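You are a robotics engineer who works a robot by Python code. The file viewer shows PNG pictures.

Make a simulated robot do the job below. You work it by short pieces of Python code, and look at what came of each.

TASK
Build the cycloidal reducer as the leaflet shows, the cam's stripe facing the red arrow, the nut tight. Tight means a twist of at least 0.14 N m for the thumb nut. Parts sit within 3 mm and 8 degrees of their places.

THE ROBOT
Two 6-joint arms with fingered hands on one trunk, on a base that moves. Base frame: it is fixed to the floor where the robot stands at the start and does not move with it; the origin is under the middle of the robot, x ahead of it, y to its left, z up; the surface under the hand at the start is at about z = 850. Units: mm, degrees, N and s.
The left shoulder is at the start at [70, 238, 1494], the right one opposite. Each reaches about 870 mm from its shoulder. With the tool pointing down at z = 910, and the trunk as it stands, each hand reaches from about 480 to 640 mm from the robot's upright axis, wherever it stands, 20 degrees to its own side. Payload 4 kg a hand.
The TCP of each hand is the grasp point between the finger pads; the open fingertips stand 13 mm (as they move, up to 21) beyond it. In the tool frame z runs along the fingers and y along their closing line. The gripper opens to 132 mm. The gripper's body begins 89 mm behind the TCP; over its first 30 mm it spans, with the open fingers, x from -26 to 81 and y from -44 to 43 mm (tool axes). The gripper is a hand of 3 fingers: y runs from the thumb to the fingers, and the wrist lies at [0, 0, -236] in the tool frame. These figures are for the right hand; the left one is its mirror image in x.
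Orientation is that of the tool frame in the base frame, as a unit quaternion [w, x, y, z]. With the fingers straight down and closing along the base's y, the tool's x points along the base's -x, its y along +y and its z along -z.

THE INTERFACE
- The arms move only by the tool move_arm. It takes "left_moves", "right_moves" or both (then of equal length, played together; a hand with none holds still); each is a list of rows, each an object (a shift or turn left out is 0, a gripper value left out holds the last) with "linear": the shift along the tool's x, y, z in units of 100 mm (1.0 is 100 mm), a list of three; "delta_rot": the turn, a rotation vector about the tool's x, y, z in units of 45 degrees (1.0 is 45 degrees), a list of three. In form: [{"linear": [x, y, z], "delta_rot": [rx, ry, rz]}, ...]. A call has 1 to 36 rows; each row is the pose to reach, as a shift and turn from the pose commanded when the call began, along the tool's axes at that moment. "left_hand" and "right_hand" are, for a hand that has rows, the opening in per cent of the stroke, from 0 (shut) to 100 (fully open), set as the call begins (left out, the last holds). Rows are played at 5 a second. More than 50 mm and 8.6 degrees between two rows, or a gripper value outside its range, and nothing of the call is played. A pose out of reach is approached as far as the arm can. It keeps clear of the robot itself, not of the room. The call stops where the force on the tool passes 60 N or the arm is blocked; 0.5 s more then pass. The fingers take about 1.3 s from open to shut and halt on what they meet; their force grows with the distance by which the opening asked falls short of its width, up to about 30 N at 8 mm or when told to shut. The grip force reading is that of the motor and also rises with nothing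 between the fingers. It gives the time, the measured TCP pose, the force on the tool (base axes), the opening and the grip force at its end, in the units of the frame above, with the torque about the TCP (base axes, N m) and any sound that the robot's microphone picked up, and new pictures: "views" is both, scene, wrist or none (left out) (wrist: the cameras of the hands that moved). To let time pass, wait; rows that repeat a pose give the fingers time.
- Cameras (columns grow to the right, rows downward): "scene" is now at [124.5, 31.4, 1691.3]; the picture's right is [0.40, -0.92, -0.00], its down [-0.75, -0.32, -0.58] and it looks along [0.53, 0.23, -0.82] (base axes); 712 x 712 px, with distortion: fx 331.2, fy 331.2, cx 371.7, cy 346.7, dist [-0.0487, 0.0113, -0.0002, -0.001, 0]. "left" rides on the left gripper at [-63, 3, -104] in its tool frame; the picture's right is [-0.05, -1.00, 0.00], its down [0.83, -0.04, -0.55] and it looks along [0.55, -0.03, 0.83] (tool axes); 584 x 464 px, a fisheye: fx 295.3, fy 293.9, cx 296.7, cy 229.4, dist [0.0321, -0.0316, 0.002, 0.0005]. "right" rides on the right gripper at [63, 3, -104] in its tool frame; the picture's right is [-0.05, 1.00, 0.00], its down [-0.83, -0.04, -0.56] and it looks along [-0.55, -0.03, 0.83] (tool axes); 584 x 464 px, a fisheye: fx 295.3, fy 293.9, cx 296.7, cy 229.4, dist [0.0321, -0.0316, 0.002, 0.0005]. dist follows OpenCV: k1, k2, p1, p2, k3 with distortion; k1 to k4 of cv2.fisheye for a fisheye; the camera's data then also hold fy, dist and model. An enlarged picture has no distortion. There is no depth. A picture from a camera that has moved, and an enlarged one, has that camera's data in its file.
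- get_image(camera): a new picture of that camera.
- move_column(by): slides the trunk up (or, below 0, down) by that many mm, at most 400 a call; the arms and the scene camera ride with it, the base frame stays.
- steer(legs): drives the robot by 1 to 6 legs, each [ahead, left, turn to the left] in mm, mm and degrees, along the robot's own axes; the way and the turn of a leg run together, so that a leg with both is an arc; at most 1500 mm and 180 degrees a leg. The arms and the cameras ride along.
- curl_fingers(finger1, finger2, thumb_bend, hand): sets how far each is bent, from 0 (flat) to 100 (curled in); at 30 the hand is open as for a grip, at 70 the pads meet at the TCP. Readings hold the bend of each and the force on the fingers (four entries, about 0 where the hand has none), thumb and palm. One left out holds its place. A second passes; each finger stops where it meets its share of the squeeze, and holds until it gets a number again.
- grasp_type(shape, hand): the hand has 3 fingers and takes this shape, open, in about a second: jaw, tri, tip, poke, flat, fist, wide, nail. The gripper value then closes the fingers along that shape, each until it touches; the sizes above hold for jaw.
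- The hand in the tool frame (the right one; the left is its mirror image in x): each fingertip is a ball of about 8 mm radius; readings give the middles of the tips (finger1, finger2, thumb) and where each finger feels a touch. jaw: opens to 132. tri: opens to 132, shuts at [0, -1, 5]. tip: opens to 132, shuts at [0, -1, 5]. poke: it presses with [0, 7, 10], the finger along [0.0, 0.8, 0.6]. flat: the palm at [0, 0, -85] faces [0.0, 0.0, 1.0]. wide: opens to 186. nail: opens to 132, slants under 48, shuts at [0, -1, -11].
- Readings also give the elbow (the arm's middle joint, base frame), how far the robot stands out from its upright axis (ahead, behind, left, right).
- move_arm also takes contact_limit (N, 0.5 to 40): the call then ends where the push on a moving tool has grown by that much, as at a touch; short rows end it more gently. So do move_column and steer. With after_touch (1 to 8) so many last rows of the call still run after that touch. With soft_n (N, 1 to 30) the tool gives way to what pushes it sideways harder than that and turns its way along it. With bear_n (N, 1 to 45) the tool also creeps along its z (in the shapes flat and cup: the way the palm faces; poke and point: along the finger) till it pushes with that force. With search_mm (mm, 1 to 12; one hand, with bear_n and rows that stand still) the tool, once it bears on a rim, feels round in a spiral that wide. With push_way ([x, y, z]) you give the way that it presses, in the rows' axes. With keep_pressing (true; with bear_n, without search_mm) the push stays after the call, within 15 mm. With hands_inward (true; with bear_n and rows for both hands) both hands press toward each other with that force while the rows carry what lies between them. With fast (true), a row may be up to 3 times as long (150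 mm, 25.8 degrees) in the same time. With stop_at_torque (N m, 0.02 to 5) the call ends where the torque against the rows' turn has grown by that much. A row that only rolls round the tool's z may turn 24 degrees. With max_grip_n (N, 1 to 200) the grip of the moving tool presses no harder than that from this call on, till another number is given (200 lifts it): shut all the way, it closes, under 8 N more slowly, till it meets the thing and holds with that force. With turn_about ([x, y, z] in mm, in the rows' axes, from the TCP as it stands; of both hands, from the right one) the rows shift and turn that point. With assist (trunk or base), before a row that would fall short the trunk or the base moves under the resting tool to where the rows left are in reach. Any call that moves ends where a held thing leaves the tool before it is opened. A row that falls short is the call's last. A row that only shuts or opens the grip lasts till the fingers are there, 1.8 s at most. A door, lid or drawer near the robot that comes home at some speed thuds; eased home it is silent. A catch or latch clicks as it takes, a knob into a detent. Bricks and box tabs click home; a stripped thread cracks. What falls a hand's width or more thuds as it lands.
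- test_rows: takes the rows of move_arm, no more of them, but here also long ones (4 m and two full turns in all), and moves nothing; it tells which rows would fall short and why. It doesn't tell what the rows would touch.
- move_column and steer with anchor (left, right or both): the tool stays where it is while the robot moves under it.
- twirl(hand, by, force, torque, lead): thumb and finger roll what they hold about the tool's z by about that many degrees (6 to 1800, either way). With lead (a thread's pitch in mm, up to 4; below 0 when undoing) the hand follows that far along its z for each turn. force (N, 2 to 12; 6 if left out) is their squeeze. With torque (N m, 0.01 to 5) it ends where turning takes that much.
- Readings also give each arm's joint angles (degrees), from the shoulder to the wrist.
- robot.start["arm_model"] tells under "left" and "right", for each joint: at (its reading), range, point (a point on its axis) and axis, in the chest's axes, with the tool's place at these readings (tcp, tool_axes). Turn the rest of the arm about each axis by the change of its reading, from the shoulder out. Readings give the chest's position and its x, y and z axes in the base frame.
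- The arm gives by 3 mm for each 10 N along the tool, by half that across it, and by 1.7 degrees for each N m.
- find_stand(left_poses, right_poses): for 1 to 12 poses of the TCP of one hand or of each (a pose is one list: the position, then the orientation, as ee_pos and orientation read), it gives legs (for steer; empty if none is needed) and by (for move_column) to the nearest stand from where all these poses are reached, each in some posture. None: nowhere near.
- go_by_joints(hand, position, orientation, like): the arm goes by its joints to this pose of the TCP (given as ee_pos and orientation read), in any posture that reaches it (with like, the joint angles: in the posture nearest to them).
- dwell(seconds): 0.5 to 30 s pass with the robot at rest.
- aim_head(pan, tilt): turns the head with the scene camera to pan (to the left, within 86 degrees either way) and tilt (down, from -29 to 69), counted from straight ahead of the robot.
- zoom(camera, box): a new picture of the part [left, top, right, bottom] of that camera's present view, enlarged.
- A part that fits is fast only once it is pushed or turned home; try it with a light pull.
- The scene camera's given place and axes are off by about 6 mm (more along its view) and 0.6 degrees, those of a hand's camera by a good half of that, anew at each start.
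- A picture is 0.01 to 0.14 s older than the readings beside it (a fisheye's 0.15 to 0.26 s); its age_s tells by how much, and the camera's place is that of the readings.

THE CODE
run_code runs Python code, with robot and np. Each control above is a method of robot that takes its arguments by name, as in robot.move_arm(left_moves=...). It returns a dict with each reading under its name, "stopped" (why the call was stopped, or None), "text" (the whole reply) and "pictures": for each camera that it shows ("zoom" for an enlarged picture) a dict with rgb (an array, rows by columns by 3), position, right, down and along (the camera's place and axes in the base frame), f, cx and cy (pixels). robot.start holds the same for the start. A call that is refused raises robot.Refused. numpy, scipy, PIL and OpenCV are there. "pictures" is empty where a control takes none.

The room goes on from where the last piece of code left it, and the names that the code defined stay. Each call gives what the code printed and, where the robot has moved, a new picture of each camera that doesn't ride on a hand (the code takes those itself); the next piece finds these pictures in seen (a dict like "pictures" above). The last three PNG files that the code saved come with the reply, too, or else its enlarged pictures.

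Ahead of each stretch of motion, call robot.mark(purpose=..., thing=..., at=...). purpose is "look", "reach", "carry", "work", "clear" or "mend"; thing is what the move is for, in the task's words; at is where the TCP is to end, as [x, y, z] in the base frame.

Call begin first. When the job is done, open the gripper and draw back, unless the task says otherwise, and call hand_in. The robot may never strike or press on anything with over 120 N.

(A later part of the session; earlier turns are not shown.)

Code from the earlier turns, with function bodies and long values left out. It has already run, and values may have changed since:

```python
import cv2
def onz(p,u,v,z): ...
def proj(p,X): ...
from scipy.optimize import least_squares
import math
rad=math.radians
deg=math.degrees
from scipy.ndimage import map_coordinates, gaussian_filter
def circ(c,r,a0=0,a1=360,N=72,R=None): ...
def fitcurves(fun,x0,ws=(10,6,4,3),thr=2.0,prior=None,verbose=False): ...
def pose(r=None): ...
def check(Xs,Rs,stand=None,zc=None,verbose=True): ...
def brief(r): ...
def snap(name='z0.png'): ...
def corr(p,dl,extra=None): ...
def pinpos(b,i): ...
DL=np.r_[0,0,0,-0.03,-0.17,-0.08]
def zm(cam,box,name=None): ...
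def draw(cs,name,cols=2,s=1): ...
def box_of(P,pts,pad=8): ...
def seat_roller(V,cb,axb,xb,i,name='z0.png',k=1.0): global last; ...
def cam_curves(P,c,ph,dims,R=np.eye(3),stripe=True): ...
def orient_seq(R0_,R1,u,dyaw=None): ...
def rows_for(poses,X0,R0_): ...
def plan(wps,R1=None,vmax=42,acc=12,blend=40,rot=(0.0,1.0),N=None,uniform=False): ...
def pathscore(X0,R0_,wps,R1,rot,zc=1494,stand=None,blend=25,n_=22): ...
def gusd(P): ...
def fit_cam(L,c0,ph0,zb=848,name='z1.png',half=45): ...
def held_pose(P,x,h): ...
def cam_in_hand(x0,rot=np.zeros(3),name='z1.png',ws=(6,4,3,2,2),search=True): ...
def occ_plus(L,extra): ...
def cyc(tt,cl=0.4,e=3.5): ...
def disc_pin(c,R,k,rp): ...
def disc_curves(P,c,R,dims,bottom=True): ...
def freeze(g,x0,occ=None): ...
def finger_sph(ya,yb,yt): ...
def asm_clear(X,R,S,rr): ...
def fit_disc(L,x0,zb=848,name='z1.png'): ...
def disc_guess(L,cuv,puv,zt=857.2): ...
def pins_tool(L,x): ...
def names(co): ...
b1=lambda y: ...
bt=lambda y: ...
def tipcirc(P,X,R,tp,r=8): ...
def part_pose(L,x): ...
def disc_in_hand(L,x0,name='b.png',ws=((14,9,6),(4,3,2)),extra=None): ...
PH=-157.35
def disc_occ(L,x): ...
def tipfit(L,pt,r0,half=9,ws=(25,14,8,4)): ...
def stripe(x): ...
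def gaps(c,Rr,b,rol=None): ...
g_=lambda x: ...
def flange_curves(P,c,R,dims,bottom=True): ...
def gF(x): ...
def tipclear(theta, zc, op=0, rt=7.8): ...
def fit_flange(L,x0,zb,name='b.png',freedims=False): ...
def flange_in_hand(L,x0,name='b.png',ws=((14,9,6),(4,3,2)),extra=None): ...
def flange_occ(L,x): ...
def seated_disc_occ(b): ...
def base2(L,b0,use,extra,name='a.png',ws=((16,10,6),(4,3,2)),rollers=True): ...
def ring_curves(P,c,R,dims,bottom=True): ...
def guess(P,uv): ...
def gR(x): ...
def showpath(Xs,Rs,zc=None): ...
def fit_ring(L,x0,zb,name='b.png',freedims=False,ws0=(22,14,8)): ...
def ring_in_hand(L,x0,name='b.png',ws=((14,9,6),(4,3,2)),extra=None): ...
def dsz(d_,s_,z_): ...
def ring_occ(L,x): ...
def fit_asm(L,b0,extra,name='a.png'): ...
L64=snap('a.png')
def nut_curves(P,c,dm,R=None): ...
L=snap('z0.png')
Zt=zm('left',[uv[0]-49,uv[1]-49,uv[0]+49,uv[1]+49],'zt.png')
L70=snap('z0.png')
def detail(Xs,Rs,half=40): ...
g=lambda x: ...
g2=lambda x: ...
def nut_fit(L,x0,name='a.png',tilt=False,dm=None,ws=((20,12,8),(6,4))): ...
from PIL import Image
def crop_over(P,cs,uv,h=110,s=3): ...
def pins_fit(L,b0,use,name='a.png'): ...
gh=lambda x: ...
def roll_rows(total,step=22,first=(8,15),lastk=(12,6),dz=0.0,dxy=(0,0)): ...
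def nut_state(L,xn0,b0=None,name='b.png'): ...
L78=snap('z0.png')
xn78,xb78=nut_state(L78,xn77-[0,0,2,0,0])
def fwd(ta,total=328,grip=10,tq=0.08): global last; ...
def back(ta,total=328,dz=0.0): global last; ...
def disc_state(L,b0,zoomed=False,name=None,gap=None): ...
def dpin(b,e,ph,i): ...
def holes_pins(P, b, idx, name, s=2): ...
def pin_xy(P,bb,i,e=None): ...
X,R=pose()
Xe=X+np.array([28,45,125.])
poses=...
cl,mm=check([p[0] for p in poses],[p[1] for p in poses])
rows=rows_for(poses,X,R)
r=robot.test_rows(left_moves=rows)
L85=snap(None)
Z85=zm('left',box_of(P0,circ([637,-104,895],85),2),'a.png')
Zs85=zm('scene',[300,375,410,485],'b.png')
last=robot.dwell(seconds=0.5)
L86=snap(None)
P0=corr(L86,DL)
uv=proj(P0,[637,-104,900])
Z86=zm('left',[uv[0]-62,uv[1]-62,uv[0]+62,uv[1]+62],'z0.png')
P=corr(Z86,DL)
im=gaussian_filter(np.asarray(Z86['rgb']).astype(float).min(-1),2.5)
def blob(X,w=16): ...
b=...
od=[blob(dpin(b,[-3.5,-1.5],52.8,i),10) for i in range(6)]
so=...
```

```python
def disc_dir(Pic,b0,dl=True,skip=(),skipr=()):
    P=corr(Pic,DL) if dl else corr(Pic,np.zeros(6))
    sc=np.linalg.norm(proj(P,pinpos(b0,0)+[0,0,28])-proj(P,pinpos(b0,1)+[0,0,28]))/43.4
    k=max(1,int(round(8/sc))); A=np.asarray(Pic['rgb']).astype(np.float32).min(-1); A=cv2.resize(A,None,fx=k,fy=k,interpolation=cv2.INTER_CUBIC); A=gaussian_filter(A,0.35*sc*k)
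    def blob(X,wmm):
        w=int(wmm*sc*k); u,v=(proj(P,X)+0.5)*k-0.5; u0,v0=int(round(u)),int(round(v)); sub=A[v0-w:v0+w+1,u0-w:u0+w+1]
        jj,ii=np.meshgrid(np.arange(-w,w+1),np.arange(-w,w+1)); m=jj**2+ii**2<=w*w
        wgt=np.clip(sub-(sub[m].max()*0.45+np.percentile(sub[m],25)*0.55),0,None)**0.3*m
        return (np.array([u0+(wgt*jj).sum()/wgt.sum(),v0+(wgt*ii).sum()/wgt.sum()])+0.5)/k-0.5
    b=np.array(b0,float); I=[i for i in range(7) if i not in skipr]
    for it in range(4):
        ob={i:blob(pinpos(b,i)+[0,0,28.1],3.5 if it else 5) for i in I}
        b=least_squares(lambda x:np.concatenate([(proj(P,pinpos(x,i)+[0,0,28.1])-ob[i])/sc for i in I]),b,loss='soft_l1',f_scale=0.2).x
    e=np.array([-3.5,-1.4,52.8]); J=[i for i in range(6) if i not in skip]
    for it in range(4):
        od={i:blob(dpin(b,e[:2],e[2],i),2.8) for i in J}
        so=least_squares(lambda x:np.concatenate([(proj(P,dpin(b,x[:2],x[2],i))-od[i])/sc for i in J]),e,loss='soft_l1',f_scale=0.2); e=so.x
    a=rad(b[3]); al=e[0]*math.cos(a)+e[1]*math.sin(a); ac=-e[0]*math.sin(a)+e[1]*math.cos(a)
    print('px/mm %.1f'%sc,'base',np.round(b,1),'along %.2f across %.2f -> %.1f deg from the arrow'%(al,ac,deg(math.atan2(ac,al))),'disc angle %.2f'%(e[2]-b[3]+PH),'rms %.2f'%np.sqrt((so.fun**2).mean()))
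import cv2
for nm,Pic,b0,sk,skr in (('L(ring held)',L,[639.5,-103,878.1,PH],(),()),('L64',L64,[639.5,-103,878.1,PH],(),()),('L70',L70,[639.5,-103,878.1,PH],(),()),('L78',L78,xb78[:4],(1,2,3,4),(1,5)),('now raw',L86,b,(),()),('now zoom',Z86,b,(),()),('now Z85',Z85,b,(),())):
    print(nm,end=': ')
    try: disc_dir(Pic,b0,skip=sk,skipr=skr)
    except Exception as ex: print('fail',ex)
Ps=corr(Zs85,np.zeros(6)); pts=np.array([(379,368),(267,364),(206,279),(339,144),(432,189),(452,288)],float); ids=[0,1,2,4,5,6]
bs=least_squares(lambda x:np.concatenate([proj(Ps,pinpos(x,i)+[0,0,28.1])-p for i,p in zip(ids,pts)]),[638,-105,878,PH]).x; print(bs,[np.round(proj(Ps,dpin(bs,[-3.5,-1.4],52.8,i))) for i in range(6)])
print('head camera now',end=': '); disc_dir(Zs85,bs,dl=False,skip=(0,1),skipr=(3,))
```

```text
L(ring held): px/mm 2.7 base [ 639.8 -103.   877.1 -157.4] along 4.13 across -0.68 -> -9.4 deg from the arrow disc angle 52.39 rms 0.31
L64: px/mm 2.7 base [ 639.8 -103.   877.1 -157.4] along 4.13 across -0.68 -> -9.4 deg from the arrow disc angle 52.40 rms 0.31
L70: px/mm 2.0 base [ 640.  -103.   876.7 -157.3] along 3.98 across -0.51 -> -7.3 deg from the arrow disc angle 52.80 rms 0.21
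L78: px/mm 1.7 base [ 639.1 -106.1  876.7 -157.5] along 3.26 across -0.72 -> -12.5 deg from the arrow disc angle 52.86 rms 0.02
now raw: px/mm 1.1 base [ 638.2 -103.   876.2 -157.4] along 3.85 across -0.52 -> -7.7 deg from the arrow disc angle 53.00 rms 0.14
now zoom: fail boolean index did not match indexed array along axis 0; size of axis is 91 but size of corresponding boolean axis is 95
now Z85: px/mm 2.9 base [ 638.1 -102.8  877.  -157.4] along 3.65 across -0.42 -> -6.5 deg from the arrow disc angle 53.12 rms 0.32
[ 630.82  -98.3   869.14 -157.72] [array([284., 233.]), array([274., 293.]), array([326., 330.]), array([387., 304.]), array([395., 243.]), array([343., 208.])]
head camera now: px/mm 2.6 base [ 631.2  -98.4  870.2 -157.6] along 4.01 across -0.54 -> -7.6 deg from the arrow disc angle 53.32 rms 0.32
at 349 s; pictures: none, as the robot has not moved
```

```python
P=corr(Zt,DL); zb=877.1
xt,q=fitcurves(lambda x:[(P,circ([x[0],x[1],zb+45.85],x[2],N=40))],np.r_[onz(P,293,346,zb+45.85)[:2],3.0],ws=(8,5,3),thr=1.0); print('tip',xt,q)
im=Image.fromarray(np.asarray(Zt['rgb']).astype(np.uint8)).crop((150,90,440,400)).resize((290*4,310*4),Image.BICUBIC)
a=np.clip(np.asarray(im).astype(float)*1.5,0,255).astype(np.uint8); Image.fromarray(a).save('a.png')
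for r_,z_ in ((5,36),(5,37),(4.5,37),(8,35.5),(7.5,36),(5.4,36),(4,37)):
    uv=proj(P,circ(np.r_[xt[:2],zb+z_],r_,N=360)); print(r_,z_,'top y %.0f bottom y %.0f left %.0f right %.0f'%((uv[:,1].min()-90)*4,(uv[:,1].max()-90)*4,(uv[:,0].min()-150)*4,(uv[:,0].max()-150)*4),'y at widest %.0f'%((uv[uv[:,0].argmin(),1]-90)*4))
```

```text
tip [ 640.55 -102.39    3.  ] (0.29, 40)
5 36 top y 424 bottom y 910 left 258 right 852 y at widest 672
5 37 top y 457 bottom y 945 left 257 right 856 y at widest 706
4.5 37 top y 483 bottom y 922 left 287 right 826 y at widest 706
8 35.5 top y 252 bottom y 1029 left 81 right 1028 y at widest 647
7.5 36 top y 295 bottom y 1025 left 109 right 1001 y at widest 665
5.4 36 top y 403 bottom y 929 left 234 right 876 y at widest 672
4 37 top y 508 bottom y 899 left 317 right 796 y at widest 706
at 349 s; pictures: a.png
```

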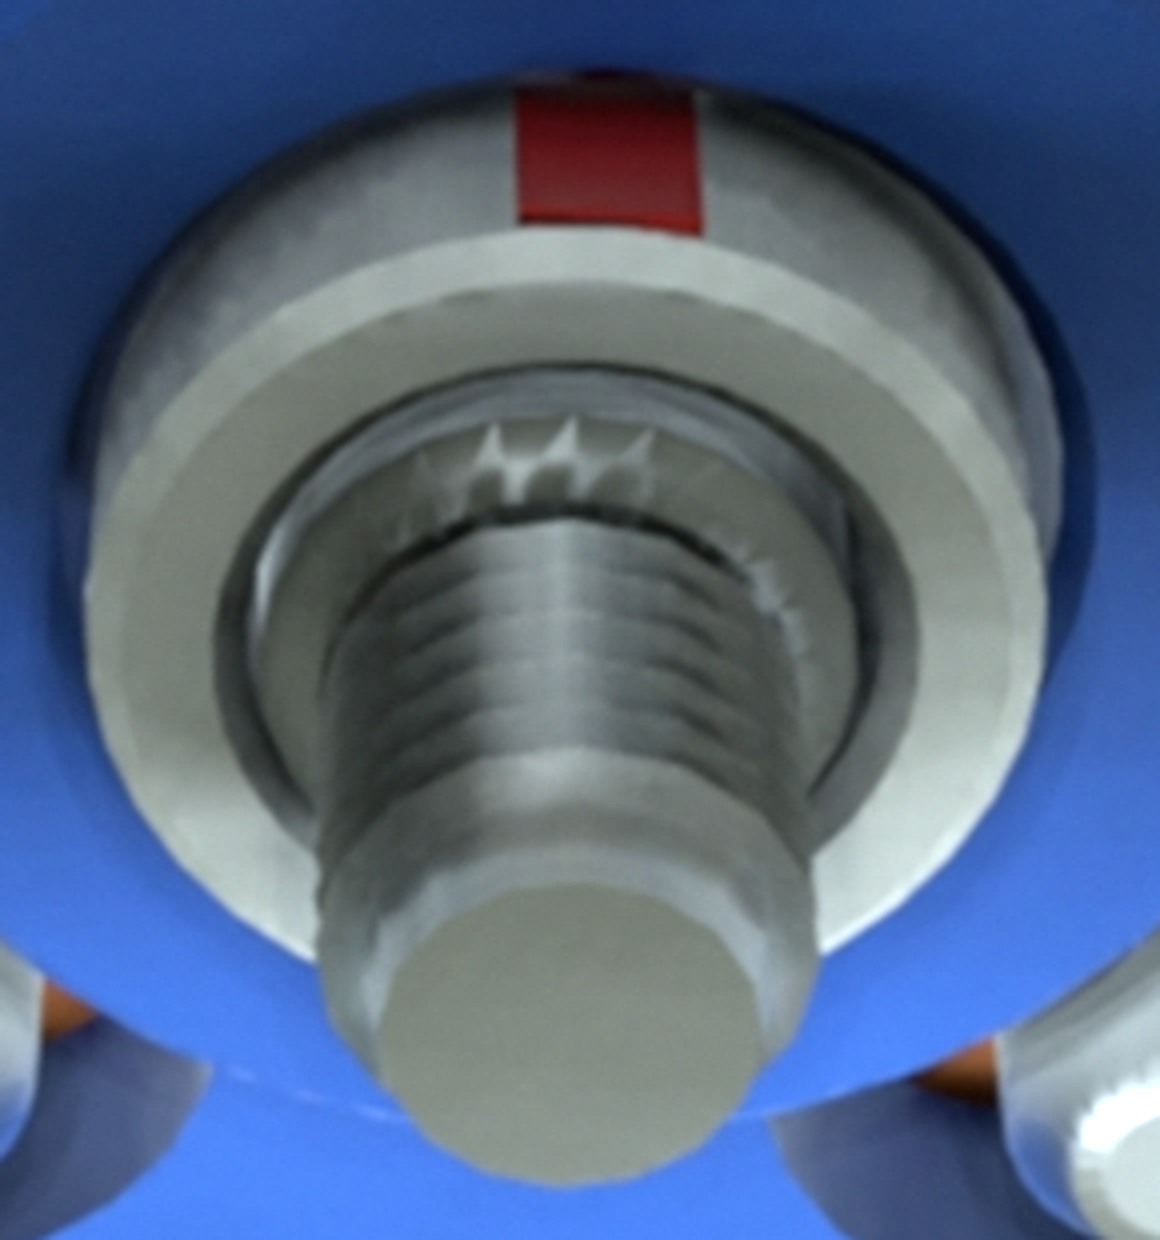

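```python
gt=lambda x:[(P,circ([x[0],x[1],zb+35.65],x[2],N=48)[np.abs((np.arange(48)*7.5-22.4+180)%360-180)>50])]
xc,q=fitcurves(gt,np.r_[xt[:2],5.9],ws=(6,4,3),thr=1.0); print(xc,q)
az=[]
for u,v in ((518/4+150,220/4+90),(703/4+150,232/4+90)):
    so=least_squares(lambda x:proj(P,[xc[0]+8.1*math.cos(rad(x[0])),xc[1]+8.1*math.sin(rad(x[0])),x[1]])-[u-0.5,v-0.5],[PH,zb+35]); az.append(so.x[0])
print(az,'stripe %.1f, arrow %.1f'%(np.mean(az),PH))
```

```text
[ 640.41 -102.28    5.97] (0.14, 35)
[np.float64(-148.43880961981512), np.float64(-170.0639145901915)] stripe -159.3, arrow -157.3
at 349 s; pictures: none, as the robot has not moved
```

Request:
hand_in()

```text
Handed in.
```

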